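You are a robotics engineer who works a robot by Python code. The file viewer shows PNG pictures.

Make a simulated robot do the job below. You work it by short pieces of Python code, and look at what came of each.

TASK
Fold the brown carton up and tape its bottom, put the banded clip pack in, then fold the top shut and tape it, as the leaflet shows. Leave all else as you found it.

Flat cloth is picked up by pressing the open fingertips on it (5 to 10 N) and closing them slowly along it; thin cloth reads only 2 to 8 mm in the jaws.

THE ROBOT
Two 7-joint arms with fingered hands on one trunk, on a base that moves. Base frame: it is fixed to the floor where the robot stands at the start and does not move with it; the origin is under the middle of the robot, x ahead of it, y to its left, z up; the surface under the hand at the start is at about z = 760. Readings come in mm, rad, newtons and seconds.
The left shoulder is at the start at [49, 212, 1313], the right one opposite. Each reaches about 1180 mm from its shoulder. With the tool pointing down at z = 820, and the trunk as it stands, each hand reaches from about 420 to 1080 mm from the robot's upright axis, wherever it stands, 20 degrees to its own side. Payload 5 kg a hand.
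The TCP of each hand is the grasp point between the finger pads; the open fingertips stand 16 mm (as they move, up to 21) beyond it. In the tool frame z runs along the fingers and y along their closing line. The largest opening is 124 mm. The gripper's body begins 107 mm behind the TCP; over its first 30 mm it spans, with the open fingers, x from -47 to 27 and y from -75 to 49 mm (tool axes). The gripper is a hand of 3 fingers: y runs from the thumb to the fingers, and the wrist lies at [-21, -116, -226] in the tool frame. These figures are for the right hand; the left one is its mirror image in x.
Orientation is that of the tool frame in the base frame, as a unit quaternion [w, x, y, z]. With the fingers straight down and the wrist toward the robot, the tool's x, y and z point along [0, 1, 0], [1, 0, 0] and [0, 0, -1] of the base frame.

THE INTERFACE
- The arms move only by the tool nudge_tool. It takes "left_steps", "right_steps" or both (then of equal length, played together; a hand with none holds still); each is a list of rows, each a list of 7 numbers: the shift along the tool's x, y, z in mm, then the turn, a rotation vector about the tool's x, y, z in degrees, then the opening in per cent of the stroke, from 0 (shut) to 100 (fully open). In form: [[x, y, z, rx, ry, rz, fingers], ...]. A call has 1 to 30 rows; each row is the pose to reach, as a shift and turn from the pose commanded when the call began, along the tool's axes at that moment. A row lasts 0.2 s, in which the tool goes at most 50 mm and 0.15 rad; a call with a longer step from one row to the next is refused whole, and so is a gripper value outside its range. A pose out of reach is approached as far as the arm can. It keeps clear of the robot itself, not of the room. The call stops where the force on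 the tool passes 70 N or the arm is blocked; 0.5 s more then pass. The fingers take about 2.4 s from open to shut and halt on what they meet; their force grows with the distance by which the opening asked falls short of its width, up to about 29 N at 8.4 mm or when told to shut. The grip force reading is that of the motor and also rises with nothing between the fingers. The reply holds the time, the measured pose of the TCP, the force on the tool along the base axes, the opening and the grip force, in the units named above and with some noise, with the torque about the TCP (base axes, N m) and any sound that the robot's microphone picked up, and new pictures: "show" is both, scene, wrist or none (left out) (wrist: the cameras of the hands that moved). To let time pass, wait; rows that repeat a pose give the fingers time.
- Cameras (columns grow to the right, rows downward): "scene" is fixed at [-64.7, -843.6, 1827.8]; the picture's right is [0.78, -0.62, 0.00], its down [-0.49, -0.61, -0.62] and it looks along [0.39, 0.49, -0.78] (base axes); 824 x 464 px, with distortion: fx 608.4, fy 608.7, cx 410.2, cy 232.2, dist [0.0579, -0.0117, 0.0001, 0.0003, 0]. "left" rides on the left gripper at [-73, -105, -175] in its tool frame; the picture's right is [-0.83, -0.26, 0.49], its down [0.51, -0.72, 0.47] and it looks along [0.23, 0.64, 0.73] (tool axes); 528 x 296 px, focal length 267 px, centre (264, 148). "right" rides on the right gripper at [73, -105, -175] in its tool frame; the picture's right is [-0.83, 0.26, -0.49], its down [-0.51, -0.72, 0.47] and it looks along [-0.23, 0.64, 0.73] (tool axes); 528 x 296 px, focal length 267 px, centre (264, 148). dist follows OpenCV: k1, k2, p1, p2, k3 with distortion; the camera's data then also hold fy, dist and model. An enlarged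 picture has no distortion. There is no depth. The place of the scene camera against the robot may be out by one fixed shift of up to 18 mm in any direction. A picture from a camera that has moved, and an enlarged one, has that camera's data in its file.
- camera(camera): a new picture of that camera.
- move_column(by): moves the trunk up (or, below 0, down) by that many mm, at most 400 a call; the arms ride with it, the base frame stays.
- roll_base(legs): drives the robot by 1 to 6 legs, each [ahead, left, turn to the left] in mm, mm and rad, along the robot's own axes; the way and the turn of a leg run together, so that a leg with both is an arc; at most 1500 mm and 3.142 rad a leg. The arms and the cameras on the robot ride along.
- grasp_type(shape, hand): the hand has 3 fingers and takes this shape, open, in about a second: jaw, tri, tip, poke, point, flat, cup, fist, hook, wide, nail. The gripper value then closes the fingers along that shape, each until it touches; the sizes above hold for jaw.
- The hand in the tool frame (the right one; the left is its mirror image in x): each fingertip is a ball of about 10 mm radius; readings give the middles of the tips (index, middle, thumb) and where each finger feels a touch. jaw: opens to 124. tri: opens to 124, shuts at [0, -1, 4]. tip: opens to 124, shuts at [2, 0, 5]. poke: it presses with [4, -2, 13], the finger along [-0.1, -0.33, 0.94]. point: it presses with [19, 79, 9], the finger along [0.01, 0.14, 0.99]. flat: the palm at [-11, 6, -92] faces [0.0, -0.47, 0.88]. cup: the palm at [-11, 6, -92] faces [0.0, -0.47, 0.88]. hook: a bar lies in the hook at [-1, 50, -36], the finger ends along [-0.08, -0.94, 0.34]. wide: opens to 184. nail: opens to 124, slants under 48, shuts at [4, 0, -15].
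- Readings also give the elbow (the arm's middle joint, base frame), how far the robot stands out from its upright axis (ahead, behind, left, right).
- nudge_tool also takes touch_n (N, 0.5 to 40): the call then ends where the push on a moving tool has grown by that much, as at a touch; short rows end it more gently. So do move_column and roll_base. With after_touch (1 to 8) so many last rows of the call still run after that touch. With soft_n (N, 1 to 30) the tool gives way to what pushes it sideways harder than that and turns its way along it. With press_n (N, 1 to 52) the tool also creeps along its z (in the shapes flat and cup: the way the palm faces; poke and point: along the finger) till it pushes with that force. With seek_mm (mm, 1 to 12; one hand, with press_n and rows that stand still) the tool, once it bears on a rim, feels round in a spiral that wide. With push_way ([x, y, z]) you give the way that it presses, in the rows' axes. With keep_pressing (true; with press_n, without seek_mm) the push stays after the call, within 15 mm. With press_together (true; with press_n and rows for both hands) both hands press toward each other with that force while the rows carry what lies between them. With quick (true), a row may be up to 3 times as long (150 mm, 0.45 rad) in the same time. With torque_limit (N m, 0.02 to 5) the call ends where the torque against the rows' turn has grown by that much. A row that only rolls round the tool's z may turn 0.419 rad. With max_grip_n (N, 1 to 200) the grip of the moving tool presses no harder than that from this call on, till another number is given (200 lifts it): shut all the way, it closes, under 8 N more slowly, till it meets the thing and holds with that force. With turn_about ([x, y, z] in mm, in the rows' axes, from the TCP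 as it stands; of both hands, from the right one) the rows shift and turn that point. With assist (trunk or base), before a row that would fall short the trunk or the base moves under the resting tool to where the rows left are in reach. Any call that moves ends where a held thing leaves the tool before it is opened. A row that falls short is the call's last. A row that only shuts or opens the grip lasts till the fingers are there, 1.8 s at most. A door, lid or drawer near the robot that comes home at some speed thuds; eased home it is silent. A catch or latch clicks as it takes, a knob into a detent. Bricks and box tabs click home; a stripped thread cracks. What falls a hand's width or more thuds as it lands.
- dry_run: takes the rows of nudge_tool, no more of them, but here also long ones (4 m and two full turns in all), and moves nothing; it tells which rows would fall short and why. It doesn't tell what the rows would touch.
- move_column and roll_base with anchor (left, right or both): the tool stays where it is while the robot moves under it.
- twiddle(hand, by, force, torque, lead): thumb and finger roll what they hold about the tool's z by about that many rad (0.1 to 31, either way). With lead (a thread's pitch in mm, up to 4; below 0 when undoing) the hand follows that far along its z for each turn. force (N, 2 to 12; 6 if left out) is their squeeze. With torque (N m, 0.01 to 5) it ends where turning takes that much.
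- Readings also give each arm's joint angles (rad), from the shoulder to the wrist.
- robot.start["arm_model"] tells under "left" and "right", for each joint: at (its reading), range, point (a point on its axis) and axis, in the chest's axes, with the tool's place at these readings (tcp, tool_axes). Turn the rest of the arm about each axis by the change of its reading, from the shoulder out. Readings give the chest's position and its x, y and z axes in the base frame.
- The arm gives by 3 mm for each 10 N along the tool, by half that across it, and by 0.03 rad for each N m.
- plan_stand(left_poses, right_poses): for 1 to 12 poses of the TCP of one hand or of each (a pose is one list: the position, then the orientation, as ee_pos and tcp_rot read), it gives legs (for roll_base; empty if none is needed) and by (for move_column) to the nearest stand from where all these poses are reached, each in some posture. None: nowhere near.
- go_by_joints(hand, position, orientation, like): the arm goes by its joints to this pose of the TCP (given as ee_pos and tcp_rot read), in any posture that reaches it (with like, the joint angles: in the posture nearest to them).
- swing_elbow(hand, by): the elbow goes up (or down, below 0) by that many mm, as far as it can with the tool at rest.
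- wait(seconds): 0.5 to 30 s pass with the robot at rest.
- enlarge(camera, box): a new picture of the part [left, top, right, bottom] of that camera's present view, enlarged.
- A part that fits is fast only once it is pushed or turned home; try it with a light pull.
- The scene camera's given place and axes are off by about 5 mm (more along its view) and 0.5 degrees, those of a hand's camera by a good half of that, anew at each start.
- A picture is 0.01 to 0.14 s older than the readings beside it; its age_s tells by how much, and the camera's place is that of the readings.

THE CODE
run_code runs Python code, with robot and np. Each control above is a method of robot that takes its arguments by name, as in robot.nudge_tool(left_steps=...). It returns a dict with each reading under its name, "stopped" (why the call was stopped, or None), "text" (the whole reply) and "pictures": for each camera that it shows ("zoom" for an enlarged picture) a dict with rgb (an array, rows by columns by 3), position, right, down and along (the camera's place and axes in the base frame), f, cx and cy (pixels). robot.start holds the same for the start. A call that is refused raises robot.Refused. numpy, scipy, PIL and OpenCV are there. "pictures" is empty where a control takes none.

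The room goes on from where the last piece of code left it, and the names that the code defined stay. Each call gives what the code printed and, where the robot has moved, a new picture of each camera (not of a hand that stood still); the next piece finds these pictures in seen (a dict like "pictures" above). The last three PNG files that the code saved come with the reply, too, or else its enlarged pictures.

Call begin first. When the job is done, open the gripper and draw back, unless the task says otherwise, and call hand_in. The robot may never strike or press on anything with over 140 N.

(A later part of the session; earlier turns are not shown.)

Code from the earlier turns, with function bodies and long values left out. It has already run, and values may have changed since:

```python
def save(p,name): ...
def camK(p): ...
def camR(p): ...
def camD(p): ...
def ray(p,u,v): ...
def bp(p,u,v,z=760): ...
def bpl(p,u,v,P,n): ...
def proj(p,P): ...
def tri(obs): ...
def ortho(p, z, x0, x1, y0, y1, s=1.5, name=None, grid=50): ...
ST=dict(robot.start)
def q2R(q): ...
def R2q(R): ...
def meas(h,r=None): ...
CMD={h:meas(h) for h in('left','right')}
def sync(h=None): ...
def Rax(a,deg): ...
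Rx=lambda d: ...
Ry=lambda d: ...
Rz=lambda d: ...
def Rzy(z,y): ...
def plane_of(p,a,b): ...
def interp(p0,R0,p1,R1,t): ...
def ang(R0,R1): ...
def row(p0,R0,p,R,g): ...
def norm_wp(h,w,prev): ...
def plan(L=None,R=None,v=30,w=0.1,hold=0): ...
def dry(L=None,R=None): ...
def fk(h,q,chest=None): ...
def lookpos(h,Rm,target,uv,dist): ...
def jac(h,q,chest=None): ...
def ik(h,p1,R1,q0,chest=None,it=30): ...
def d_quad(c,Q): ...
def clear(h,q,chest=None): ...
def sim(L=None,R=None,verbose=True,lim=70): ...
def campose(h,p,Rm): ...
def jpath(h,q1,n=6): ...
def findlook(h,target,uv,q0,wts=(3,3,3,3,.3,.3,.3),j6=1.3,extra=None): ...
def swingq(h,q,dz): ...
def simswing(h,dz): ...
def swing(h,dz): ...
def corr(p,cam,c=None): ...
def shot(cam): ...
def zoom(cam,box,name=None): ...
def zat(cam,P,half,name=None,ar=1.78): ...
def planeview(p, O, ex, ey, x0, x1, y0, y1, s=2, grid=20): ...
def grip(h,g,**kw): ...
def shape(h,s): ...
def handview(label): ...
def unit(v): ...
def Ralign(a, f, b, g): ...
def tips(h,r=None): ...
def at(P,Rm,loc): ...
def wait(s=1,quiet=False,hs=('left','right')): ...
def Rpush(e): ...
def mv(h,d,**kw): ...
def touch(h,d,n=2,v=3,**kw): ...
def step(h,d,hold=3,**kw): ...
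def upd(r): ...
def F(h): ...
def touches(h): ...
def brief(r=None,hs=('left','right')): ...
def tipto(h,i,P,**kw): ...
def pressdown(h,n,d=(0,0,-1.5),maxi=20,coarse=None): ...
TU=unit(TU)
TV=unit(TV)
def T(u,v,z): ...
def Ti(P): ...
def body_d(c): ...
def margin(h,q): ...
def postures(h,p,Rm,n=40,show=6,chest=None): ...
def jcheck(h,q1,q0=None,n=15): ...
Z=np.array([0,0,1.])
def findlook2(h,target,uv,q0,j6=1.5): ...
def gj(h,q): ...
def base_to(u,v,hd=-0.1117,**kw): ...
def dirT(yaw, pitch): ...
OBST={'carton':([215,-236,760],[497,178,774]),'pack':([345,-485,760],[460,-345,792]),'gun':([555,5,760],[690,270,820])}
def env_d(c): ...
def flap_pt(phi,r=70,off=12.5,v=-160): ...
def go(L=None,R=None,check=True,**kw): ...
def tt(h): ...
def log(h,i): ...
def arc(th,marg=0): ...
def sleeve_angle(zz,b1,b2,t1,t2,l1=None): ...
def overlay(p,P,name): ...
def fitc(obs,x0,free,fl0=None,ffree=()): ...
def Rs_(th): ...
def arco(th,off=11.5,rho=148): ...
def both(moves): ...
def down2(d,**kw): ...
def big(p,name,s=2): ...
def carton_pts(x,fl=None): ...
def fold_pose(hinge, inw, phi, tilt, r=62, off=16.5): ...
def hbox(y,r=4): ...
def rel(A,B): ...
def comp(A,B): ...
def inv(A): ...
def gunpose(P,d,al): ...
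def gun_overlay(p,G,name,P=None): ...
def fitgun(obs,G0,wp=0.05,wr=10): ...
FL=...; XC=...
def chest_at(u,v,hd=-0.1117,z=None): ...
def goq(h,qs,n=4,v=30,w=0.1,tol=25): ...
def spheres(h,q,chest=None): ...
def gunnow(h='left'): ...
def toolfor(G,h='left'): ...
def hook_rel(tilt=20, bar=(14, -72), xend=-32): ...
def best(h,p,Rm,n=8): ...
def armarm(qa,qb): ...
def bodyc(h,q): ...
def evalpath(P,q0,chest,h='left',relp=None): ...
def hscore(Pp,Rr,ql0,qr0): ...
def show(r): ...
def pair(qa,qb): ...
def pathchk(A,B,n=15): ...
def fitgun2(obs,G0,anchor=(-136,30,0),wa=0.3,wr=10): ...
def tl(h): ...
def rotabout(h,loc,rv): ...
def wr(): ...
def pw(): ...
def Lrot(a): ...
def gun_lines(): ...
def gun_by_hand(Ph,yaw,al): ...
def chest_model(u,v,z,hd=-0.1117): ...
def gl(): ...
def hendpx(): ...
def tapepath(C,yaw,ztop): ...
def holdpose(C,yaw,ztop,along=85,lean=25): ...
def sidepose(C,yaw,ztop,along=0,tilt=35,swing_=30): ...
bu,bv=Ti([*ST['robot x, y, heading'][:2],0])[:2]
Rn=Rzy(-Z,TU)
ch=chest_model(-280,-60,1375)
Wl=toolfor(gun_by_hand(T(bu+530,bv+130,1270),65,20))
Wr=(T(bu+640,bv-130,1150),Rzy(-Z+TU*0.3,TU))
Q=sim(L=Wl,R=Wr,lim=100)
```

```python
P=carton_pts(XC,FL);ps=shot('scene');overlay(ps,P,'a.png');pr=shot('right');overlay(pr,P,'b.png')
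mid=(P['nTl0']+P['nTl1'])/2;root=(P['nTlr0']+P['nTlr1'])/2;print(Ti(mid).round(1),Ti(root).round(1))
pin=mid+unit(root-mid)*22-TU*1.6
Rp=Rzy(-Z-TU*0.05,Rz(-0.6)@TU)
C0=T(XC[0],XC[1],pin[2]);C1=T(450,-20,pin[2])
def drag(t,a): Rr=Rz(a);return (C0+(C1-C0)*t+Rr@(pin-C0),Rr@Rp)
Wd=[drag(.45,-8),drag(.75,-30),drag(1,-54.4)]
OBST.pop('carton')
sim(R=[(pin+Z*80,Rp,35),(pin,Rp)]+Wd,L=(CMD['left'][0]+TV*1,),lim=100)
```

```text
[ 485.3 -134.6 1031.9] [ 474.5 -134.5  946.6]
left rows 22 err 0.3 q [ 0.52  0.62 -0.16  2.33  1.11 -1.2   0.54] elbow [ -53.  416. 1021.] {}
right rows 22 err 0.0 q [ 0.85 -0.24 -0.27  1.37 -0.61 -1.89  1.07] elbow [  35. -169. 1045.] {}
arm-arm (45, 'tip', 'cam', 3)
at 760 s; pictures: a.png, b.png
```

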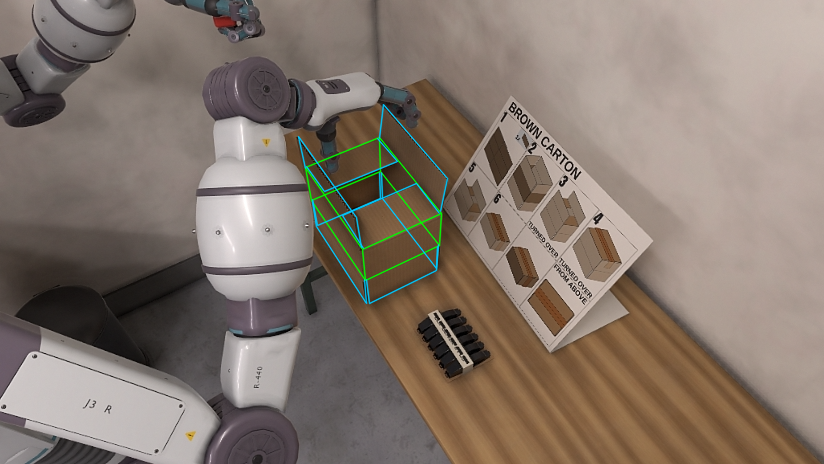

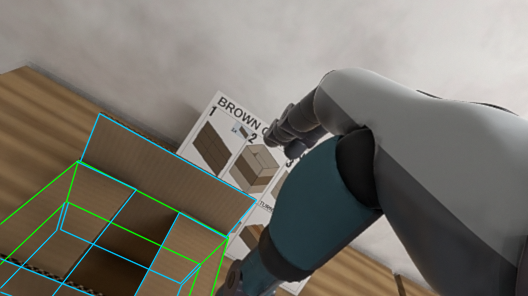

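```python
qr=np.array(ST['right_joint angles']);print(qr)
for lean in(20,30,40):
    a=np.radians(lean);Rp=Rzy(-Z*np.cos(a)+Rz(-0.6)@TV*np.sin(a),-(Rz(-0.6)@TU))
    q=np.array([0.9,0.45,-0.74,1.6,1.39,-1.37,-1.5]);o=[]
    for t,an in((1,-54.4),(.75,-30),(.45,-8),(0,0)):
        q,e=ik('right',*drag(t,an),q,it=80);o.append((q.round(2).tolist(),round(e),round(clear('right',q)['leaf'][0])))
    print(lean,o[0],o[-1])
Rp=Rzy(-Z-TU*0.05,Rz(-0.6)@TU)
for q0 in([1.2,0.6,-1.1,1.6,0.3,-1.3,0.8],[1.4,0.8,-1.4,1.6,0.3,-1.3,0.8]):
    q=np.array(q0);o=[]
    for t,an in((0,0),(.45,-8),(.75,-30),(1,-54.4)):
        q,e=ik('right',*drag(t,an),q,it=80);o.append((q.round(2).tolist(),round(e),fk('right',q)[2][3].round().tolist()))
    print(o[0],o[-1])
```

```text
[ 0.757  0.513 -0.513  2.25   0.246 -1.696  0.709]
20 ([1.15, 0.32, -0.76, 1.16, 1.49, -1.54, -1.7], 0, 138) ([1.49, 0.24, -1.39, 0.72, 1.92, -1.92, -2.69], 0, 130)
30 ([1.06, 0.37, -0.71, 1.28, 1.49, -1.43, -1.78], 0, 138) ([1.41, 0.27, -1.2, 0.73, 1.88, -1.93, -2.76], 0, 130)
40 ([0.97, 0.41, -0.65, 1.38, 1.49, -1.31, -1.89], 0, 138) ([1.38, 0.3, -1.17, 0.72, 1.98, -1.91, -2.87], 0, 123)
([1.12, 0.49, -1.02, 1.65, 0.58, -1.47, 0.92], 0, [45.0, -496.0, 1146.0]) ([1.41, 0.29, -1.39, 1.37, 0.71, -1.84, 1.93], 0, [132.0, -406.0, 1239.0])
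([1.28, 0.56, -1.24, 1.65, 0.7, -1.37, 1.05], 0, [59.0, -522.0, 1205.0]) ([1.28, 0.25, -1.18, 1.37, 0.51, -1.92, 1.81], 0, [118.0, -390.0, 1187.0])
at 760 s; pictures: none, as the robot has not moved
```

```python
pin=mid+unit(root-mid)*24-TU*1.6;C0=T(XC[0],XC[1],pin[2]);C1=T(450,-20,pin[2])
for lean in(25,35):
    a=np.radians(lean);Rp=Rzy(-Z*np.cos(a)+Rz(-0.6)@TV*np.sin(a),Rz(-0.6)@TU)
    Wd=[drag(.45,-8),drag(.75,-30),drag(1,-54.4)]
    sim(R=[(pin+Z*80,Rp,35),(pin,Rp)]+Wd,L=(CMD['left'][0]+TV*1,),lim=100)
```

```text
left rows 22 err 0.3 q [ 0.52  0.62 -0.16  2.33  1.11 -1.2   0.54] elbow [ -53.  416. 1021.] {}
right rows 22 err 0.0 q [ 0.72  0.01 -0.49  1.66 -0.33 -1.68  1.47] elbow [ -17. -274.  989.] {}
arm-arm (67, 'tip', 'wrist', 21)
left rows 22 err 0.3 q [ 0.52  0.62 -0.16  2.33  1.11 -1.2   0.54] elbow [ -53.  416. 1021.] {}
right rows 22 err 0.0 q [ 0.61 -0.04 -0.39  1.73 -0.4  -1.5   1.48] elbow [ -59. -248.  961.] {}
arm-arm (82, 'tip', 'wrist', 21)
at 760 s; pictures: none, as the robot has not moved
```

```python
a=np.radians(30);Rp=Rzy(-Z*np.cos(a)+Rz(-0.6)@TV*np.sin(a),Rz(-0.6)@TU)
Wd=[drag(.45,-8),drag(.75,-30),drag(1,-54.4)]
go(R=(pin+Z*80,Rp,35),v=25,w=0.1,hold=4,quiet=True);swing('right',50)
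go(R=(pin,Rp),v=10,touch_n=4,hold=1)
zs=zat('scene',pin,50,'a.png')
```

```text
right elbow [-14.9, -488.0, 1069.0] [0.867, 0.468, -0.536, 1.754, 0.75, -1.306, 0.848] None
right p [ 462.8 -187.1 1008.8] z [ 0.06  0.5  -0.86] y [ 0.99 -0.12 -0.  ] F [-0.1  0.4 -0.3] T [0.0, 0.03, 0.04] w 42.4 g 0.1 err [0.1 0.3 0.7] touch None
at 770 s; pictures: scene, right, a.png
```

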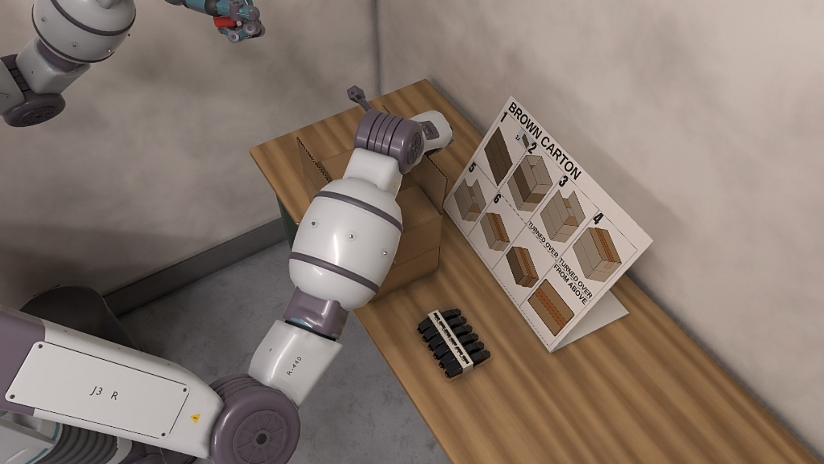

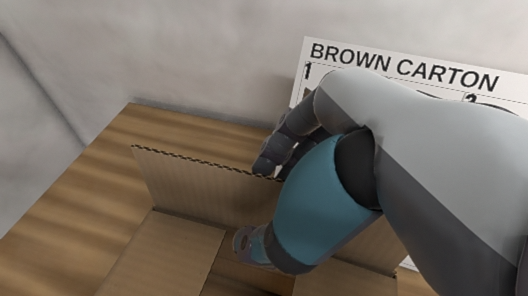

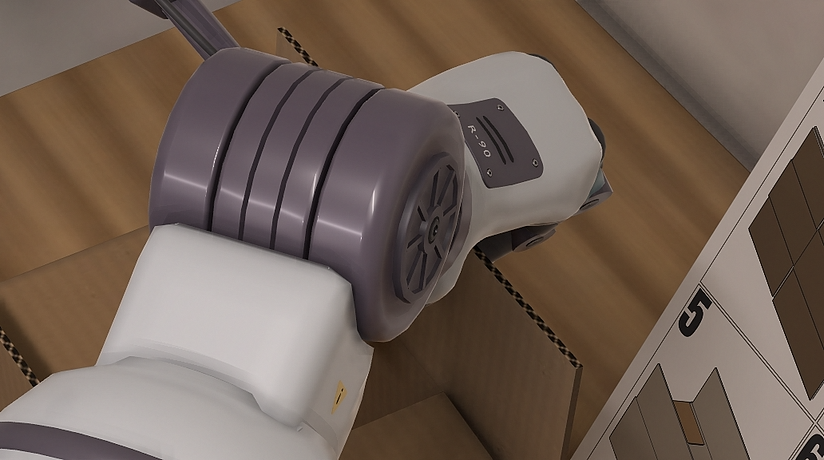

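```python
go(R=(None,None,0),hold=4,max_grip_n=15);
sim(R=Wd,L=(CMD['left'][0]+TV*1,),lim=100)
for W in Wd:
    r=go(R=(W[0]+Z*0.5,W[1]),v=12,w=0.05,hold=1)
    if np.linalg.norm(F('right'))>5: break
```

```text
right p [ 462.8 -187.1 1008.9] z [ 0.06  0.5  -0.87] y [ 0.99 -0.12 -0.  ] F [ 0.09  0.17 -0.07] T [-0.03, 0.0, 0.01] w 0.0 g 14.8 err [0.1 0.3 0.8] touch [[465.8, -178.1, 1010.1], [462.9, -199.0, 998.1], [461.0, -184.5, 1005.8]]
left rows 11 err 0.0 q [ 0.52  0.62 -0.16  2.33  1.11 -1.2   0.54] elbow [ -53.  416. 1021.] {}
right rows 11 err 0.0 q [ 0.75  0.14 -0.61  1.7  -0.21 -1.64  1.66] elbow [ -14. -332.  998.] {}
arm-arm (73, 'tip', 'wrist', 10)
right p [ 492.4 -153.1 1009. ] z [ 0.13  0.48 -0.87] y [ 0.97 -0.26  0.  ] F [-0.4 -0.4  0.1] T [0.02, 0.02, 0.03] w 0.0 g 14.9 err [-0.  -0.7  0.4] touch [[496.8, -143.6, 1009.5], [491.4, -164.0, 997.6], [491.3, -151.1, 1005.7]]
right p [ 498.  -150.7 1007.6] z [ 0.3   0.4  -0.87] y [ 0.8 -0.6 -0. ] F [-0.5 -0.4 -0.1] T [-0.01, -0.04, 0.01] w 0.0 g 14.7 err [-0.5  0.9 -1. ] touch [[505.2, -145.6, 1008.2], [492.6, -161.0, 995.2], [497.8, -148.0, 1003.8]]
right p [ 488.  -148.2 1008. ] z [ 0.44  0.24 -0.87] y [ 0.48 -0.88 -0.  ] F [ 0.5 -0.3  0. ] T [-0.03, 0.01, 0.01] w 0.0 g 15.1 err [ 0.7  1.7 -0.6] touch [[496.8, -145.3, 1009.0], [479.0, -155.7, 996.4], [489.0, -145.8, 1004.2]]
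at 778 s; pictures: scene, right
```

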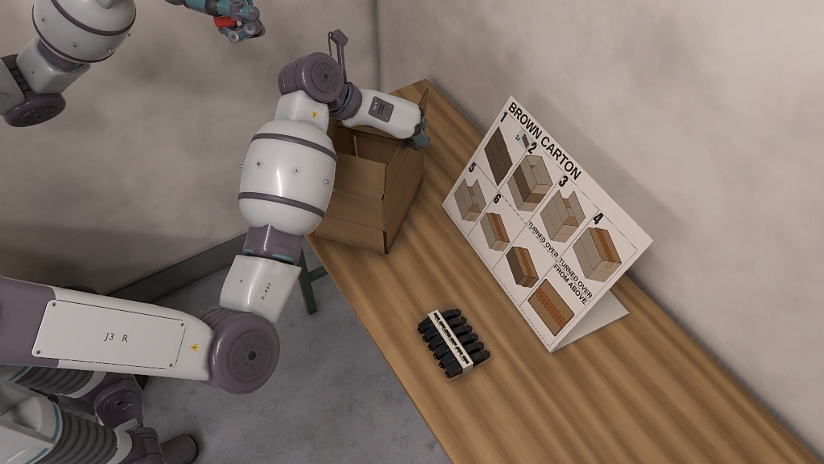

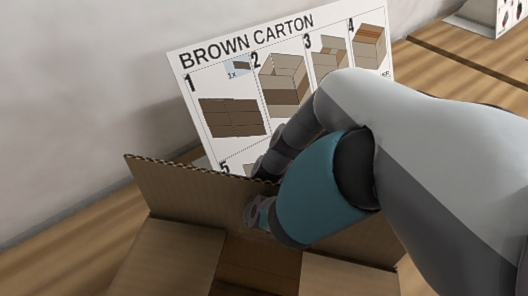

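```python
go(R=(None,None,30),hold=3,max_grip_n=200,quiet=True)
go(R=(CMD['right'][0]+Z*70,),v=15,quiet=True)
q1=np.array([0.8,0.55,-0.6,1.75,0.6,-1.2,0.2]);q2=np.array([0.95,0.5,-0.7,1.65,1.45,-1.2,-1.45])
OBST['carton']=([304,-160,760],[596,120,1034])
jcheck('right',q1);jcheck('right',q2,q1)
```

```text
{'carton': (-11, 'tip', np.float64(0.29)), 'other': (24, 'wrist', np.float64(0.0))}
tcp(uvz) [[503.0, -95.0, 1077.0], [502.0, -107.0, 1057.0], [499.0, -121.0, 1040.0], [495.0, -137.0, 1026.0], [492.0, -155.0, 1015.0], [488.0, -175.0, 1007.0], [486.0, -195.0, 1003.0], [485.0, -216.0, 1001.0]]
{'carton': (-11, 'tip', np.float64(0.29)), 'other': (149, 'knuckle', np.float64(1.0))}
tcp(uvz) [[485.0, -216.0, 1001.0], [476.0, -198.0, 1001.0], [468.0, -179.0, 1004.0], [461.0, -160.0, 1010.0], [456.0, -140.0, 1018.0], [451.0, -120.0, 1029.0], [447.0, -98.0, 1042.0], [442.0, -76.0, 1059.0]]
at 782 s; pictures: scene, right
```

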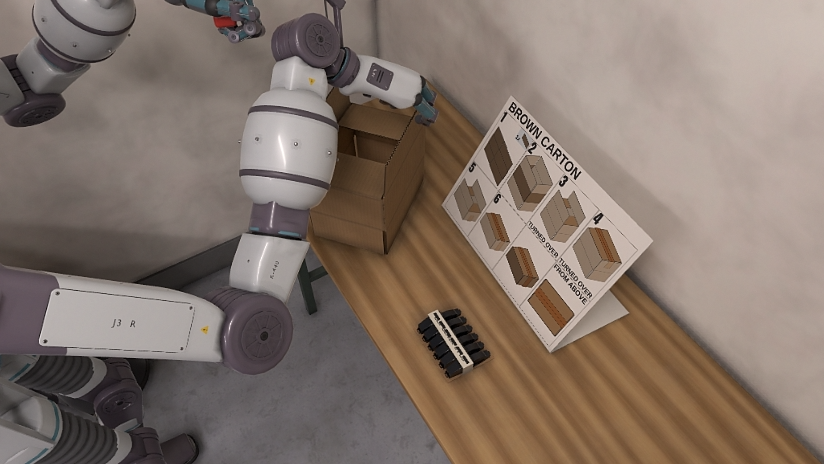

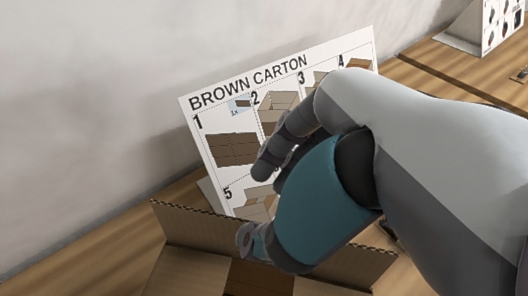

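```python
YAW=35;d=-dirT(YAW,0);s=np.cross(Z,d)
ph,Rh=holdpose((450,-20),YAW,950,along=70,lean=25)
Ws=[(T(480,-200,1110),Rh@Rz(150)),(T(460,-260,1120),Rh@Rz(80)),(T(420,-230,1120),Rh@Rz(30)),(T(400,-200,1120),Rh)]
print([Ti(W[1][:,1]).round(2) for W in Ws])
sim(R=Ws,L=(CMD['left'][0]+TV*1,),lim=100)
```

```text
[array([ 0.87, -0.45,  0.21]), array([0.63, 0.65, 0.42]), array([-0.13,  0.97,  0.21]), array([-0.57,  0.82, -0.  ])]
left rows 34 err 0.2 q [ 0.52  0.62 -0.16  2.33  1.11 -1.2   0.54] elbow [ -52.  416. 1020.] {}
right rows 34 err 0.0 q [ 1.2   0.75 -0.89  1.65  1.81 -1.41 -1.56] elbow [  -4. -595. 1210.] {'carton': (28, 'tip', 0)}
arm-arm (34, 'tip', 'wrist', 0)
at 782 s; pictures: none, as the robot has not moved
```

```python
go(R=Ws,v=25,w=0.12,quiet=True);shape('right','wide');wait(0.5,quiet=True);brief(hs=('right',)) if False else None
print(ST['right_fingertips'],ST['right_width'],ST['right_joint angles'])
X0=np.array([450,-20,896.3,0,90,-55,89.3]);P=carton_pts(X0,FL)
zs=zat('scene',T(450,-20,900),95);overlay(zs,P,'a.png');pr=shot('right');overlay(pr,P,'b.png');pl_=shot('left');overlay(pl_,P,'c.png')
```

```text
[[8.2, 101.1, -18.6], [-16.1, 101.6, -18.3], [-0.2, -103.1, -20.6]] 183.3 [1.192, 0.74, -0.881, 1.648, 1.799, -1.419, -1.557]
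at 789 s; pictures: scene, right, a.png, b.png, c.png
```

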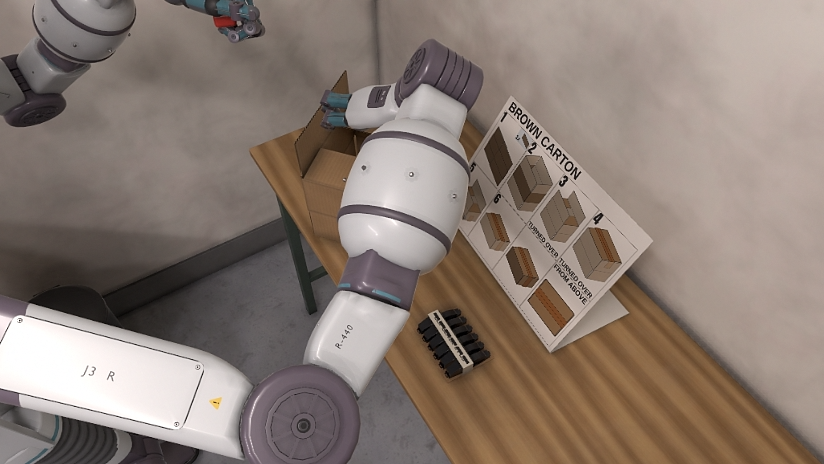

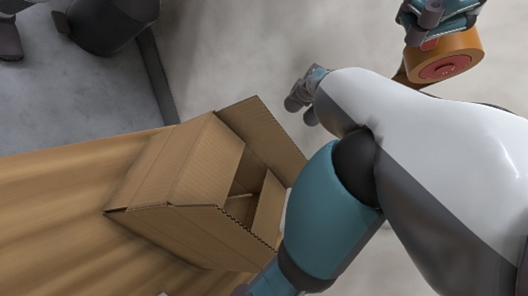

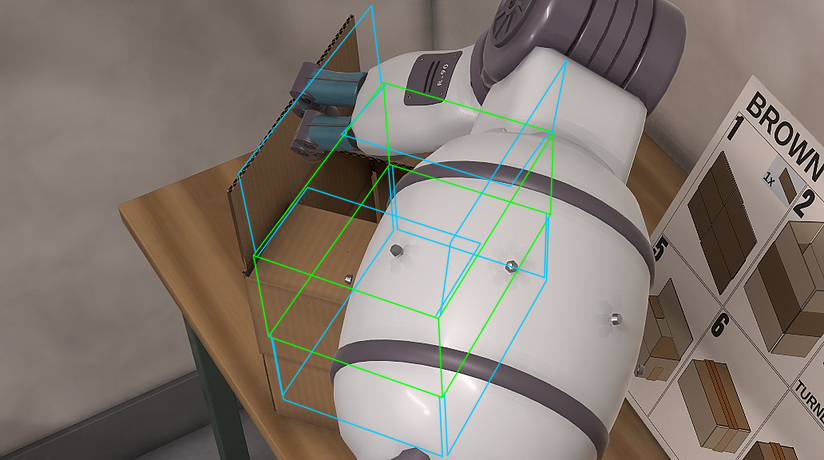

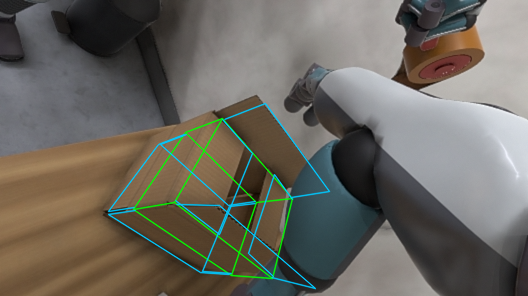

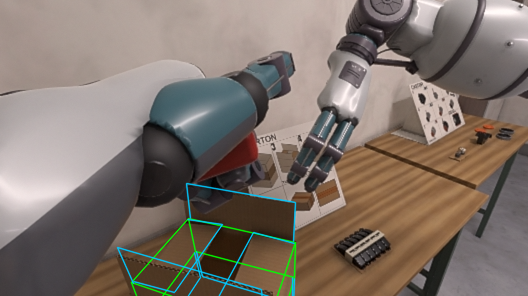

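```python
zr=zoom('right',[60,85,380,265],'a.png');zl=zoom('left',[100,170,325,296],'b.png');save(zs,'c.png')
for nm,p in(('r',zr),('l',zl),('s',zs)):
    print(nm,{k:proj(p,P[k])[0].round().astype(int).tolist() for k in P if (len(k)==2 or (k[1:3] in('Tl','Bl') and 'r' not in k)) and 0<proj(p,P[k])[0][0]<830 and 0<proj(p,P[k])[0][1]<470})
```

```text
r {'n0': [268, 54], 'f0': [206, 78], 'n1': [188, 193], 'f1': [121, 204], 'n2': [350, 318], 'f2': [281, 312], 'n3': [382, 185], 'f3': [322, 193], 'nTl0': [263, 198], 'nTl1': [420, 334], 'fTl0': [80, 212], 'fTl1': [232, 307], 'nBl0': [443, 174], 'nBl1': [338, 29], 'fBl0': [278, 197], 'fBl1': [166, 96]}
l {'n0': [390, 371], 'f0': [395, 461], 'n1': [457, 168], 'f1': [455, 251], 'n2': [207, 112], 'f2': [223, 190], 'n3': [73, 264], 'f3': [105, 350], 'nTl0': [457, 76], 'nTl1': [202, 30], 'fTl0': [450, 312], 'fTl1': [238, 249], 'nBl0': [39, 181], 'nBl1': [377, 279], 'fBl0': [133, 414]}
s {'n0': [253, 255], 'f0': [268, 336], 'n1': [438, 318], 'f1': [442, 397], 'n2': [553, 132], 'f2': [550, 214], 'n3': [383, 82], 'f3': [389, 164], 'nTl0': [450, 242], 'nTl1': [566, 60], 'fTl0': [447, 455], 'fTl1': [546, 280], 'nBl0': [371, 5], 'nBl1': [238, 173], 'fBl0': [393, 230], 'fBl1': [282, 395]}
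at 789 s; pictures: a.png, b.png, c.png
```

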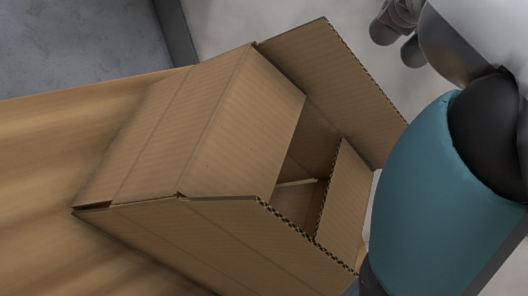

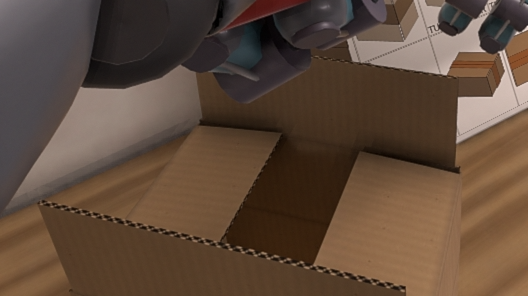

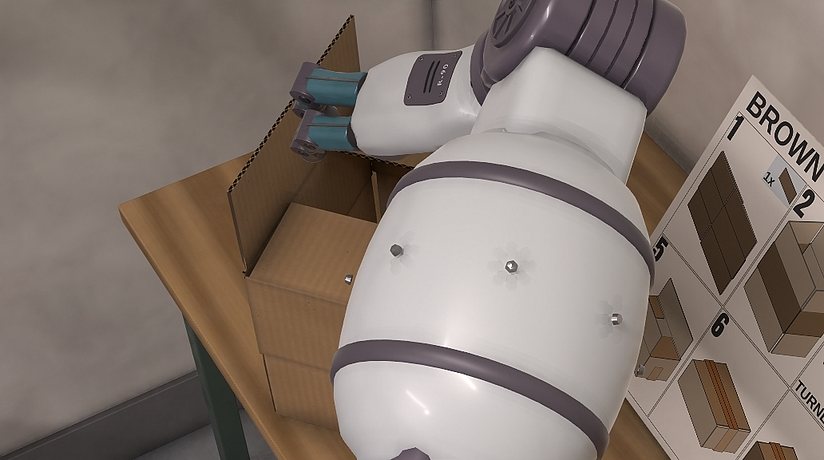

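```python
obs=[(zr,'n0',253,42),(zr,'n1',179,194),(zr,'f1',111,205),(zr,'nTl0',257,198),(zr,'nBl1',325,17),(zr,'fTl0',71,210),
(zl,'n1',459,171),(zl,'n2',199,123),(zl,'nTl0',458,79),(zl,'nBl0',39,202),(zl,'nBl1',405,290),
(zs,'n0',245,273),(zs,'f0',261,352),(zs,'nBl0',351,16),(zs,'nBl1',228,191),(zs,'fBl1',276,412)]
XC,FL=fitc(obs,X0,[0,1,5,6],FL,('nTl','nBl','fTl','fBl'))
P=carton_pts(XC,FL);print({k:Ti(P[k]).round(1).tolist() for k in('n0','n1','n2','n3','nTl0','nTl1','nBl0','nBl1')})
overlay(zr,P,'a.png');overlay(zl,P,'b.png');overlay(zs,P,'c.png')
```

```text
fit [437.5, -22.0, 896.3, 0.0, 90.0, -51.1, 90.2] {'nTl': -6.2, 'nTs': 84.8, 'nBs': 88.0, 'nBl': -2.2, 'fTl': 0.2, 'fBl': 1.2} res [2.8 2.7 3.8 1.9 1.6 4.3 4.2 3.7 3.7 4.2 4.1 1.7 0.5 3.8 1.3 1.5]
{'n0': [291.2, -31.9, 946.6], 'n1': [397.4, -162.5, 946.6], 'n2': [583.8, -12.1, 946.6], 'n3': [477.6, 118.5, 946.6], 'nTl0': [406.0, -167.6, 1032.1], 'nTl1': [586.9, -21.5, 1032.1], 'nBl0': [472.8, 118.9, 1032.5], 'nBl1': [291.9, -27.1, 1032.5]}
at 789 s; pictures: a.png, b.png, c.png
```

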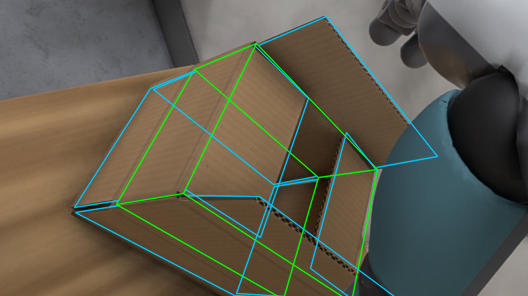

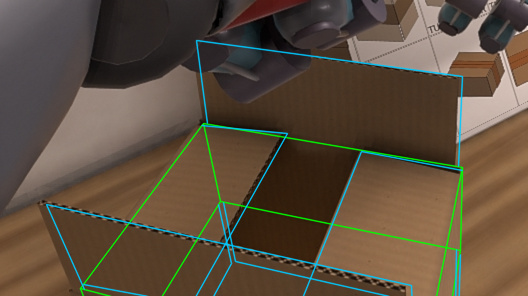

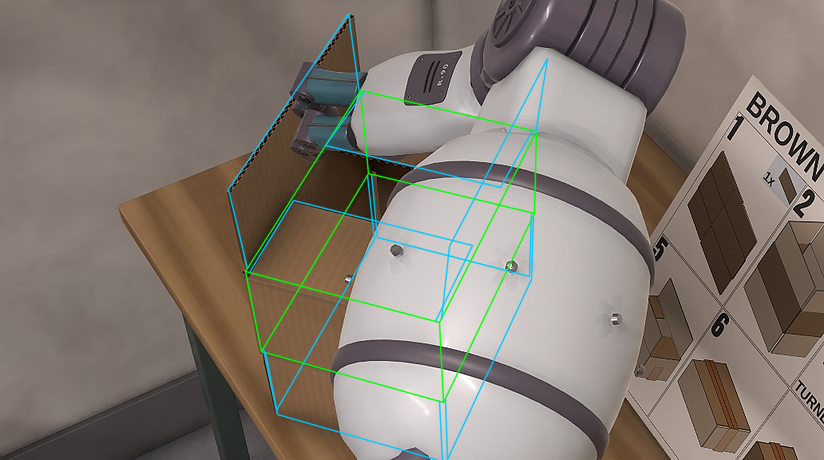

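```python
YAW=38.9;d=-dirT(YAW,0);s=np.cross(Z,d);CC=T(XC[0],XC[1],946.6)
a=np.radians(22);Rh=Rzy(-Z*np.cos(a)-d*np.sin(a),-s)
def tipmid():
    t=np.array(ST['right_fingertips']);return (t[0]+t[2])/2
def hp(h,along=70,C=None,Rm=None,lat=0):
    Rm=Rh if Rm is None else Rm
    return ((CC if C is None else C)+d*along+s*lat+Z*h-Rm@tipmid(),Rm)
def cl(X): X=np.array(X)-CC;return np.array([X@d,X@s,X[...,2]]).T.round(1)
def rl(): print('tips',cl(tips('right')).tolist(),'F',np.array([F('right')@d,F('right')@s,F('right')[2]]).round(1),'w',ST['right_width'],'g',ST['right_grip_force'],[None if t is None else cl(t).tolist() for t in (touches('right') or [])])
OBST.pop('carton',None)
sim(R=[hp(115,lat=3),hp(68,lat=3)],L=(CMD['left'][0]+TV*1,),lim=100)
go(R=hp(110,lat=3),v=20,hold=1,quiet=True);rl()
zr=zoom('right',[100,40,440,232],'a.png')
```

```text
left rows 9 err 0.3 q [ 0.52  0.62 -0.16  2.33  1.11 -1.21  0.54] elbow [ -52.  416. 1020.] {}
right rows 9 err 0.0 q [ 1.14  0.51 -1.02  1.54  1.65 -1.32 -1.56] elbow [  44. -504. 1150.] {}
arm-arm (134, 'knuckle', 'knuckle', 6)
tips [[74.5, -98.7, 106.7], [51.9, -99.3, 115.5], [66.9, 105.5, 112.0]] F [-0.5 -1.   0.2] w 183.3 g 0.0 []
at 792 s; pictures: scene, right, a.png
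```

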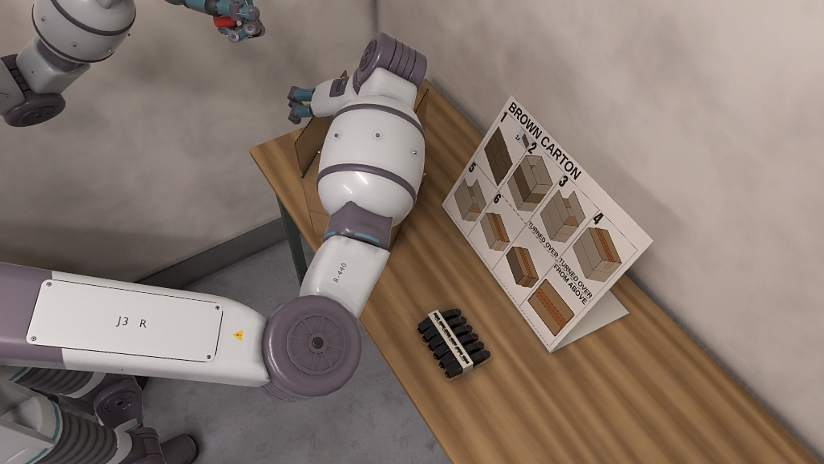

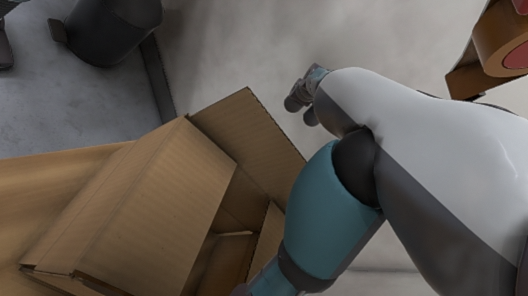

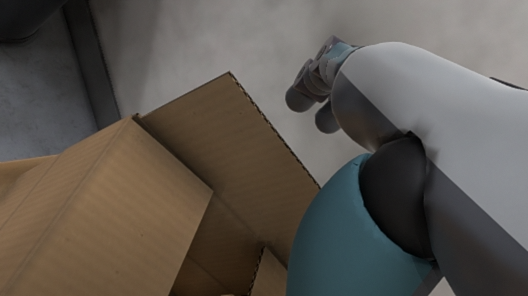

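```python
go(R=hp(66,lat=2),v=5,touch_n=3,hold=2,quiet=True);rl()
for g in(94,88,82):
    go(R=(None,None,g),hold=1,quiet=True);go(R=hp(66,lat=2*(g>90)),hold=2,quiet=True);rl()
```

```text
STOPPED: stopped in row 6 (right hand): the force on the tool changed by as much as was asked; the commanded pose now lies on the row's line, as far along as t
right p [ 385.9 -104.2 1020.9] z [ 0.32  0.2  -0.93] y [-0.54  0.84 -0.01] F [-0.7 -1.2  0.5] T [-0.17, -0.08, 0.05] w 183.7 g 0.0 err [ 2.7 -1.  25. ] touch [None, None, [431.6, -189.9, 1032.7]]
tips [[71.7, -97.9, 87.8], [49.1, -98.4, 96.6], [64.8, 106.3, 94.2]] F [1.2 0.6 0.5] w 183.7 g 0.0 [None, None, [64.7, 100.2, 86.1]]
tips [[75.4, -97.5, 68.2], [53.4, -96.6, 76.2], [65.0, 97.4, 83.5]] F [-0.4 -0.3 16. ] w 173.7 g 2.3 [[87.6, -82.3, 86.5], None, [68.2, 76.6, 85.4]]
tips [[77.2, -97.4, 66.7], [54.5, -99.3, 74.1], [65.3, 92.2, 81.4]] F [-1.5  0.1 16.2] w 171.4 g 5.3 [None, None, [69.4, 72.4, 85.1]]
tips [[77.2, -97.3, 66.7], [54.4, -99.2, 74.1], [65.3, 92.4, 81.5]] F [-0.9  0.2 15.5] w 171.4 g 5.1 [None, None, [68.1, 70.9, 84.5]]
at 798 s; pictures: scene, right
```

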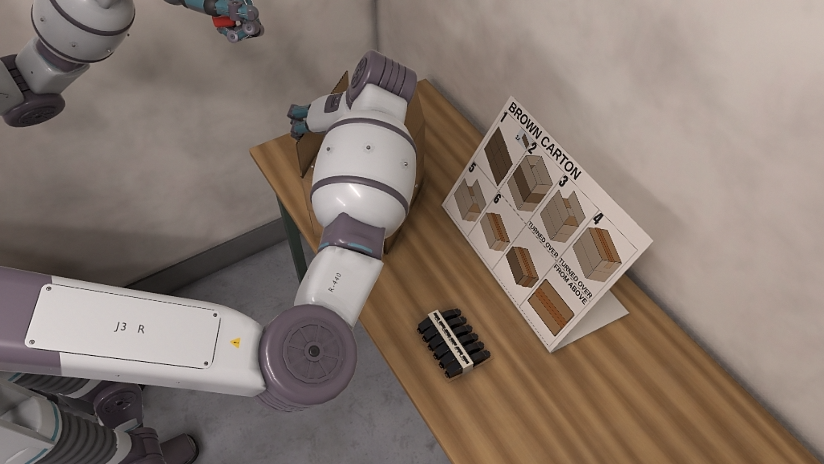

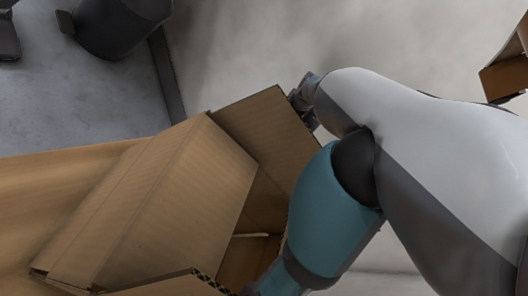

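```python
go(R=(CMD['right'][0]+Z*35,None,100),v=6,hold=3,quiet=True);rl()
zr=zoom('right',[20,60,380,296],'a.png')
P=carton_pts(XC,FL);overlay(zr,P,'b.png')
```

```text
tips [[79.0, -105.9, 103.0], [56.3, -105.1, 110.6], [70.6, 98.4, 105.9]] F [-0.   0.   0.2] w 183.5 g 0.0 []
at 801 s; pictures: scene, right, a.png, b.png
```

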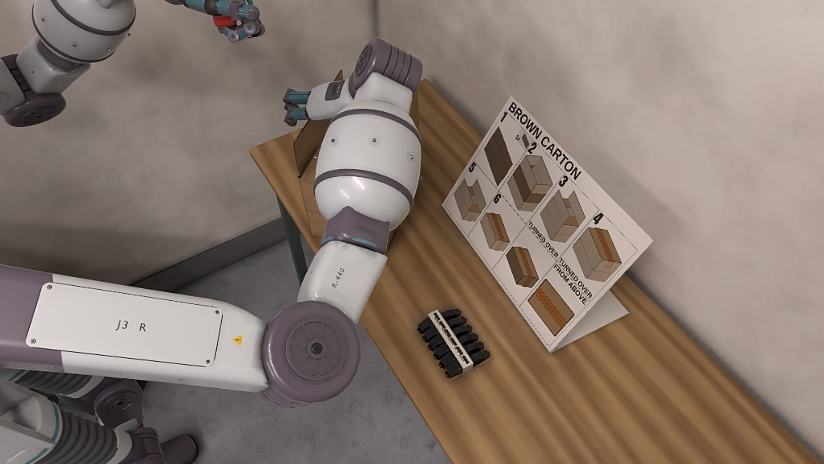

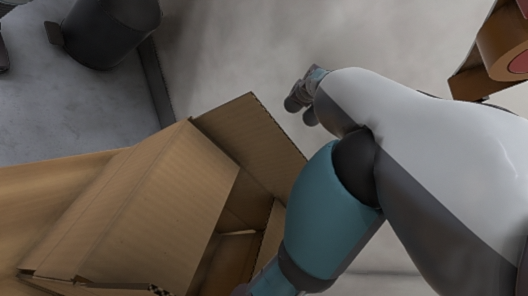

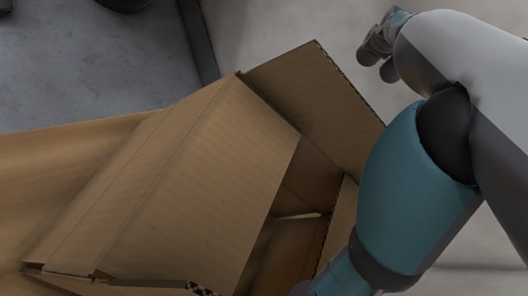

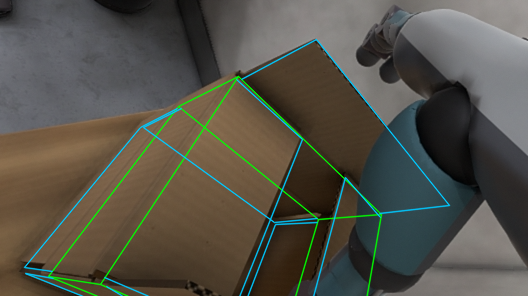

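```python
go(R=hp(98,lat=7),v=6,hold=2,quiet=True);rl()
for h in(92,88,84,80,75,70):
    go(R=hp(h,lat=7),v=4,hold=2,quiet=True);rl()
    if F('right')[2]>5: break
```

```text
tips [[75.8, -96.6, 94.7], [53.1, -95.9, 102.2], [67.0, 107.7, 97.5]] F [0.3 0.4 0.2] w 183.5 g 0.1 []
tips [[74.8, -97.7, 89.7], [53.2, -96.7, 96.9], [67.5, 106.9, 92.1]] F [ 0.1 -0.5  0.4] w 183.6 g 0.2 [[75.6, -89.6, 87.5], None, None]
tips [[75.1, -97.1, 85.4], [53.6, -96.1, 92.6], [67.9, 107.5, 87.8]] F [-0.3 -1.1  0.1] w 183.7 g 0.1 [[76.5, -87.3, 87.1], None, None]
tips [[76.9, -97.6, 81.5], [54.2, -97.2, 89.0], [66.8, 106.9, 85.9]] F [-0.7 -0.4  3.5] w 183.8 g 0.1 [[80.6, -86.7, 85.7], None, [72.6, 82.3, 85.8]]
tips [[76.7, -97.3, 77.9], [54.0, -97.0, 85.4], [68.9, 106.1, 83.7]] F [-0.3  0.2  8.6] w 183.5 g 0.2 [[81.1, -87.8, 85.5], None, [73.0, 82.5, 85.2]]
at 806 s; pictures: scene, right
```

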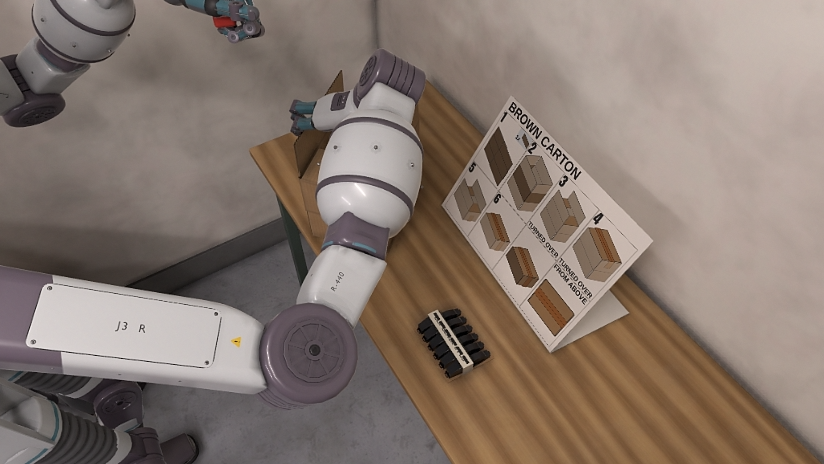

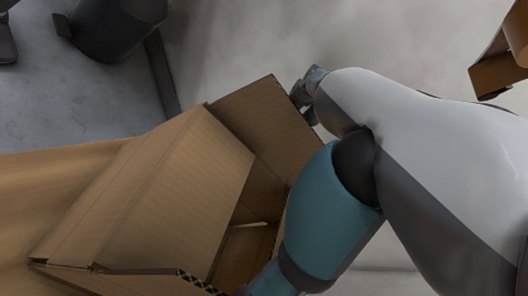

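```python
step('right',Z*4+s*3,hold=2);rl()
for g in(92,85,78,71):
    go(R=(CMD['right'][0]+Z*2,None,g),hold=3,quiet=True);rl()
    fz=F('right')[2]
    if fz>4: step('right',Z*(fz-2.5)*0.8,hold=2);rl()
print(ST['right_fingertips'])
```

```text
tips [[74.9, -94.5, 80.6], [52.9, -94.1, 87.9], [68.8, 109.8, 84.9]] F [-1.2 -0.1  4.6] w 183.4 g 0.1 [[80.5, -85.1, 88.2], None, [71.5, 85.0, 86.2]]
tips [[73.8, -79.2, 76.6], [51.5, -80.1, 83.2], [63.7, 83.9, 70.4]] F [ 1.5 -0.6  5.6] w 171.9 g 20.1 [[74.7, -71.3, 74.3], None, [70.2, 65.6, 81.3]]
tips [[73.2, -83.1, 75.6], [50.3, -81.8, 81.7], [62.7, 94.6, 76.3]] F [ 0.2 -0.7  0.9] w 157.0 g 1.1 [[76.1, -72.4, 80.7], [49.4, -73.6, 80.1], [67.2, 80.7, 87.1]]
tips [[73.1, -83.3, 74.8], [49.7, -81.4, 81.9], [63.5, 94.4, 75.9]] F [ 0.3 -0.2 -0.4] w 158.2 g 0.0 [[76.5, -72.6, 81.0], [50.0, -73.6, 81.4], [67.8, 81.5, 84.4]]
tips [[68.5, -68.2, 70.7], [46.3, -66.3, 78.3], [60.2, 73.3, 71.6]] F [0.6 0.3 1. ] w 139.2 g 7.1 [[69.8, -61.6, 67.5], [46.6, -57.9, 74.7], [60.6, 65.3, 68.8]]
tips [[67.5, -61.0, 69.9], [44.5, -57.4, 79.1], [59.1, 71.5, 72.9]] F [ 0.9 -0.3  2. ] w 112.6 g 2.4 [[67.3, -53.7, 66.4], [45.5, -49.7, 74.5], [58.9, 63.0, 69.5]]
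[[8.5, 67.9, 4.7], [-16.3, 64.4, 4.8], [-0.8, -64.6, 4.2]]
at 813 s; pictures: scene, right
```

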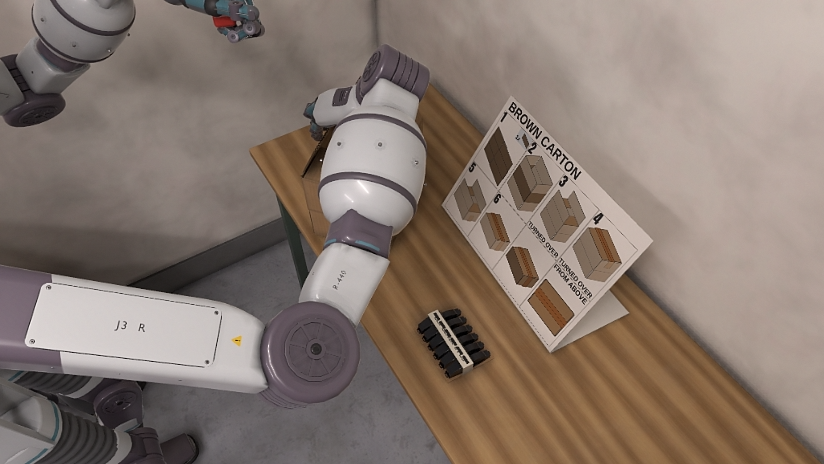

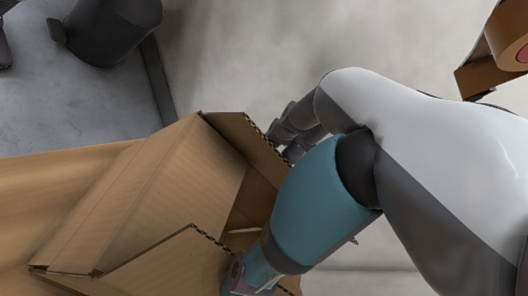

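```python
LAT=4.5
def hs(): t=np.array(ST['right_fingertips']);return (t[0,1]-t[2,1])/2
for g,h in((62,65),(54,60),(46,54),(39,47),(33,39)):
    W=hp(h,lat=LAT);go(R=(W[0],W[1],g),v=3,hold=2,quiet=True);print(g,round(hs(),1),end=' ');rl()
    if np.linalg.norm(F('right'))>14: break
```

```text
62 56.4 tips [[75.2, -56.4, 60.7], [55.2, -54.8, 70.0], [67.5, 56.3, 64.4]] F [-0.8  0.2  3.6] w 111.8 g 5.2 [[75.2, -50.5, 57.1], None, [67.2, 49.6, 59.4]]
54 64.4 tips [[77.0, -61.3, 61.9], [55.5, -57.1, 69.7], [68.9, 67.7, 64.6]] F [-1.9 -0.8  6.8] w 108.5 g 5.3 [[77.5, -56.2, 56.5], [57.0, -49.4, 66.2], [67.8, 59.9, 61.3]]
46 65.1 tips [[75.7, -62.4, 54.9], [54.2, -58.3, 62.7], [66.1, 67.8, 59.4]] F [-0.5 -0.  10.1] w 108.3 g 5.3 [[75.8, -56.3, 49.9], [55.5, -50.0, 58.9], [66.5, 59.9, 55.1]]
39 65.8 tips [[75.7, -65.7, 47.0], [55.3, -59.3, 55.5], [68.4, 66.0, 52.2]] F [-0.2  0.1 11.7] w 107.0 g 5.7 [[77.4, -59.0, 43.0], [55.9, -52.7, 52.4], [67.3, 58.0, 47.8]]
33 67.0 tips [[76.4, -65.5, 42.0], [54.4, -57.5, 49.8], [66.7, 68.6, 46.7]] F [ 0.3  0.3 14.2] w 106.8 g 5.0 [[76.0, -58.5, 37.3], [54.2, -52.1, 45.7], [66.5, 61.2, 41.2]]
at 819 s; pictures: scene, right
```

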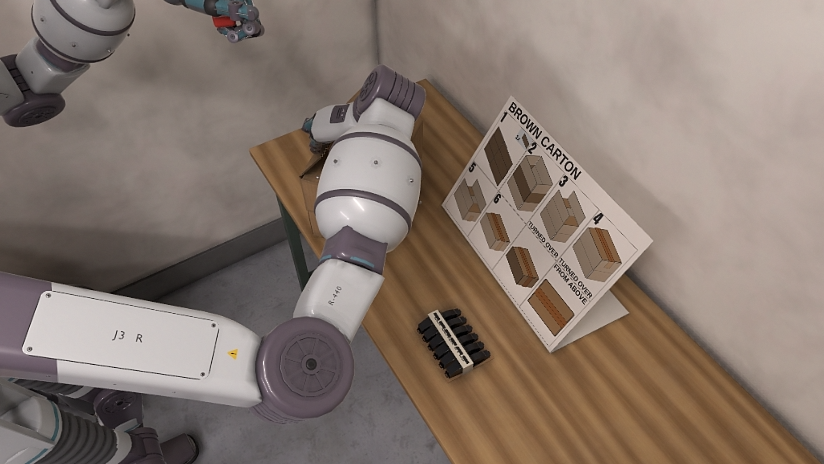

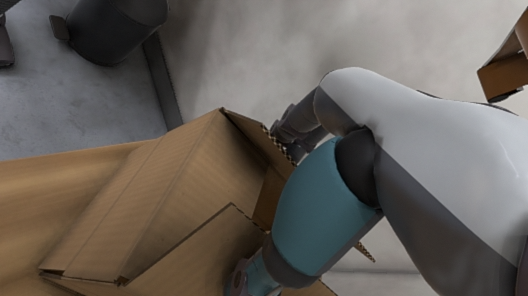

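```python
for h in(50,54,58):
    W=hp(h,lat=LAT);go(R=(W[0],W[1],36),v=3,hold=3,quiet=True);print(round(hs(),1),end=' ');rl()
    if hs()<50: break
```

```text
66.9 tips [[76.1, -64.7, 45.6], [55.6, -57.5, 53.7], [69.3, 69.2, 49.2]] F [-0.8  0.1  1.4] w 107.9 g 4.8 [[76.9, -57.0, 41.0], [55.1, -50.7, 49.8], [67.6, 62.1, 45.3]]
64.9 tips [[74.9, -62.8, 51.1], [53.8, -56.3, 59.4], [67.2, 67.0, 55.1]] F [0.6 0.4 0.8] w 106.2 g 4.9 [[76.1, -57.0, 46.5], [53.4, -49.5, 55.2], [67.2, 59.7, 50.3]]
64.1 tips [[75.4, -62.4, 55.1], [54.3, -56.2, 63.2], [66.9, 65.8, 59.5]] F [-0.3  0.1  0.9] w 106.2 g 4.7 [[76.0, -55.2, 49.9], [53.0, -50.1, 57.3], [66.4, 58.0, 53.6]]
at 823 s; pictures: scene, right
```

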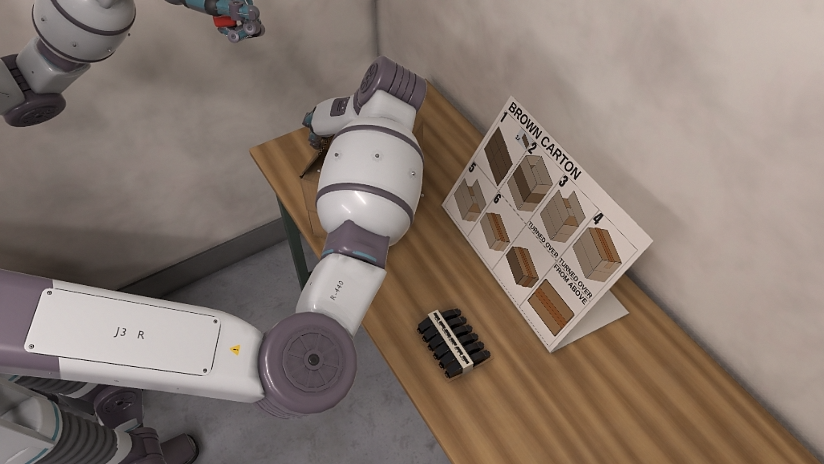

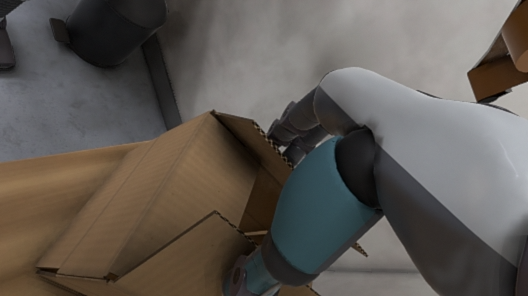

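```python
W=hp(62,lat=LAT);go(R=(W[0],W[1],64),v=3,hold=3,quiet=True);print(round(hs(),1),end=' ');rl()
W=hp(57,lat=LAT);go(R=(W[0],W[1],42),v=2,hold=3,quiet=True);print(round(hs(),1),end=' ');rl()
```

```text
71.4 tips [[77.3, -69.0, 59.3], [54.2, -65.1, 66.8], [67.1, 73.9, 62.8]] F [-0.  -0.2  1.9] w 119.5 g 0.1 [None, [54.1, -58.0, 61.9], [66.8, 64.4, 58.4]]
55.8 tips [[75.1, -57.1, 53.3], [53.0, -53.0, 62.7], [66.0, 54.6, 57.6]] F [ 0.3 -0.5  5.7] w 93.0 g 4.7 [[75.5, -50.9, 49.2], None, [67.2, 47.9, 52.7]]
at 826 s; pictures: scene, right
```

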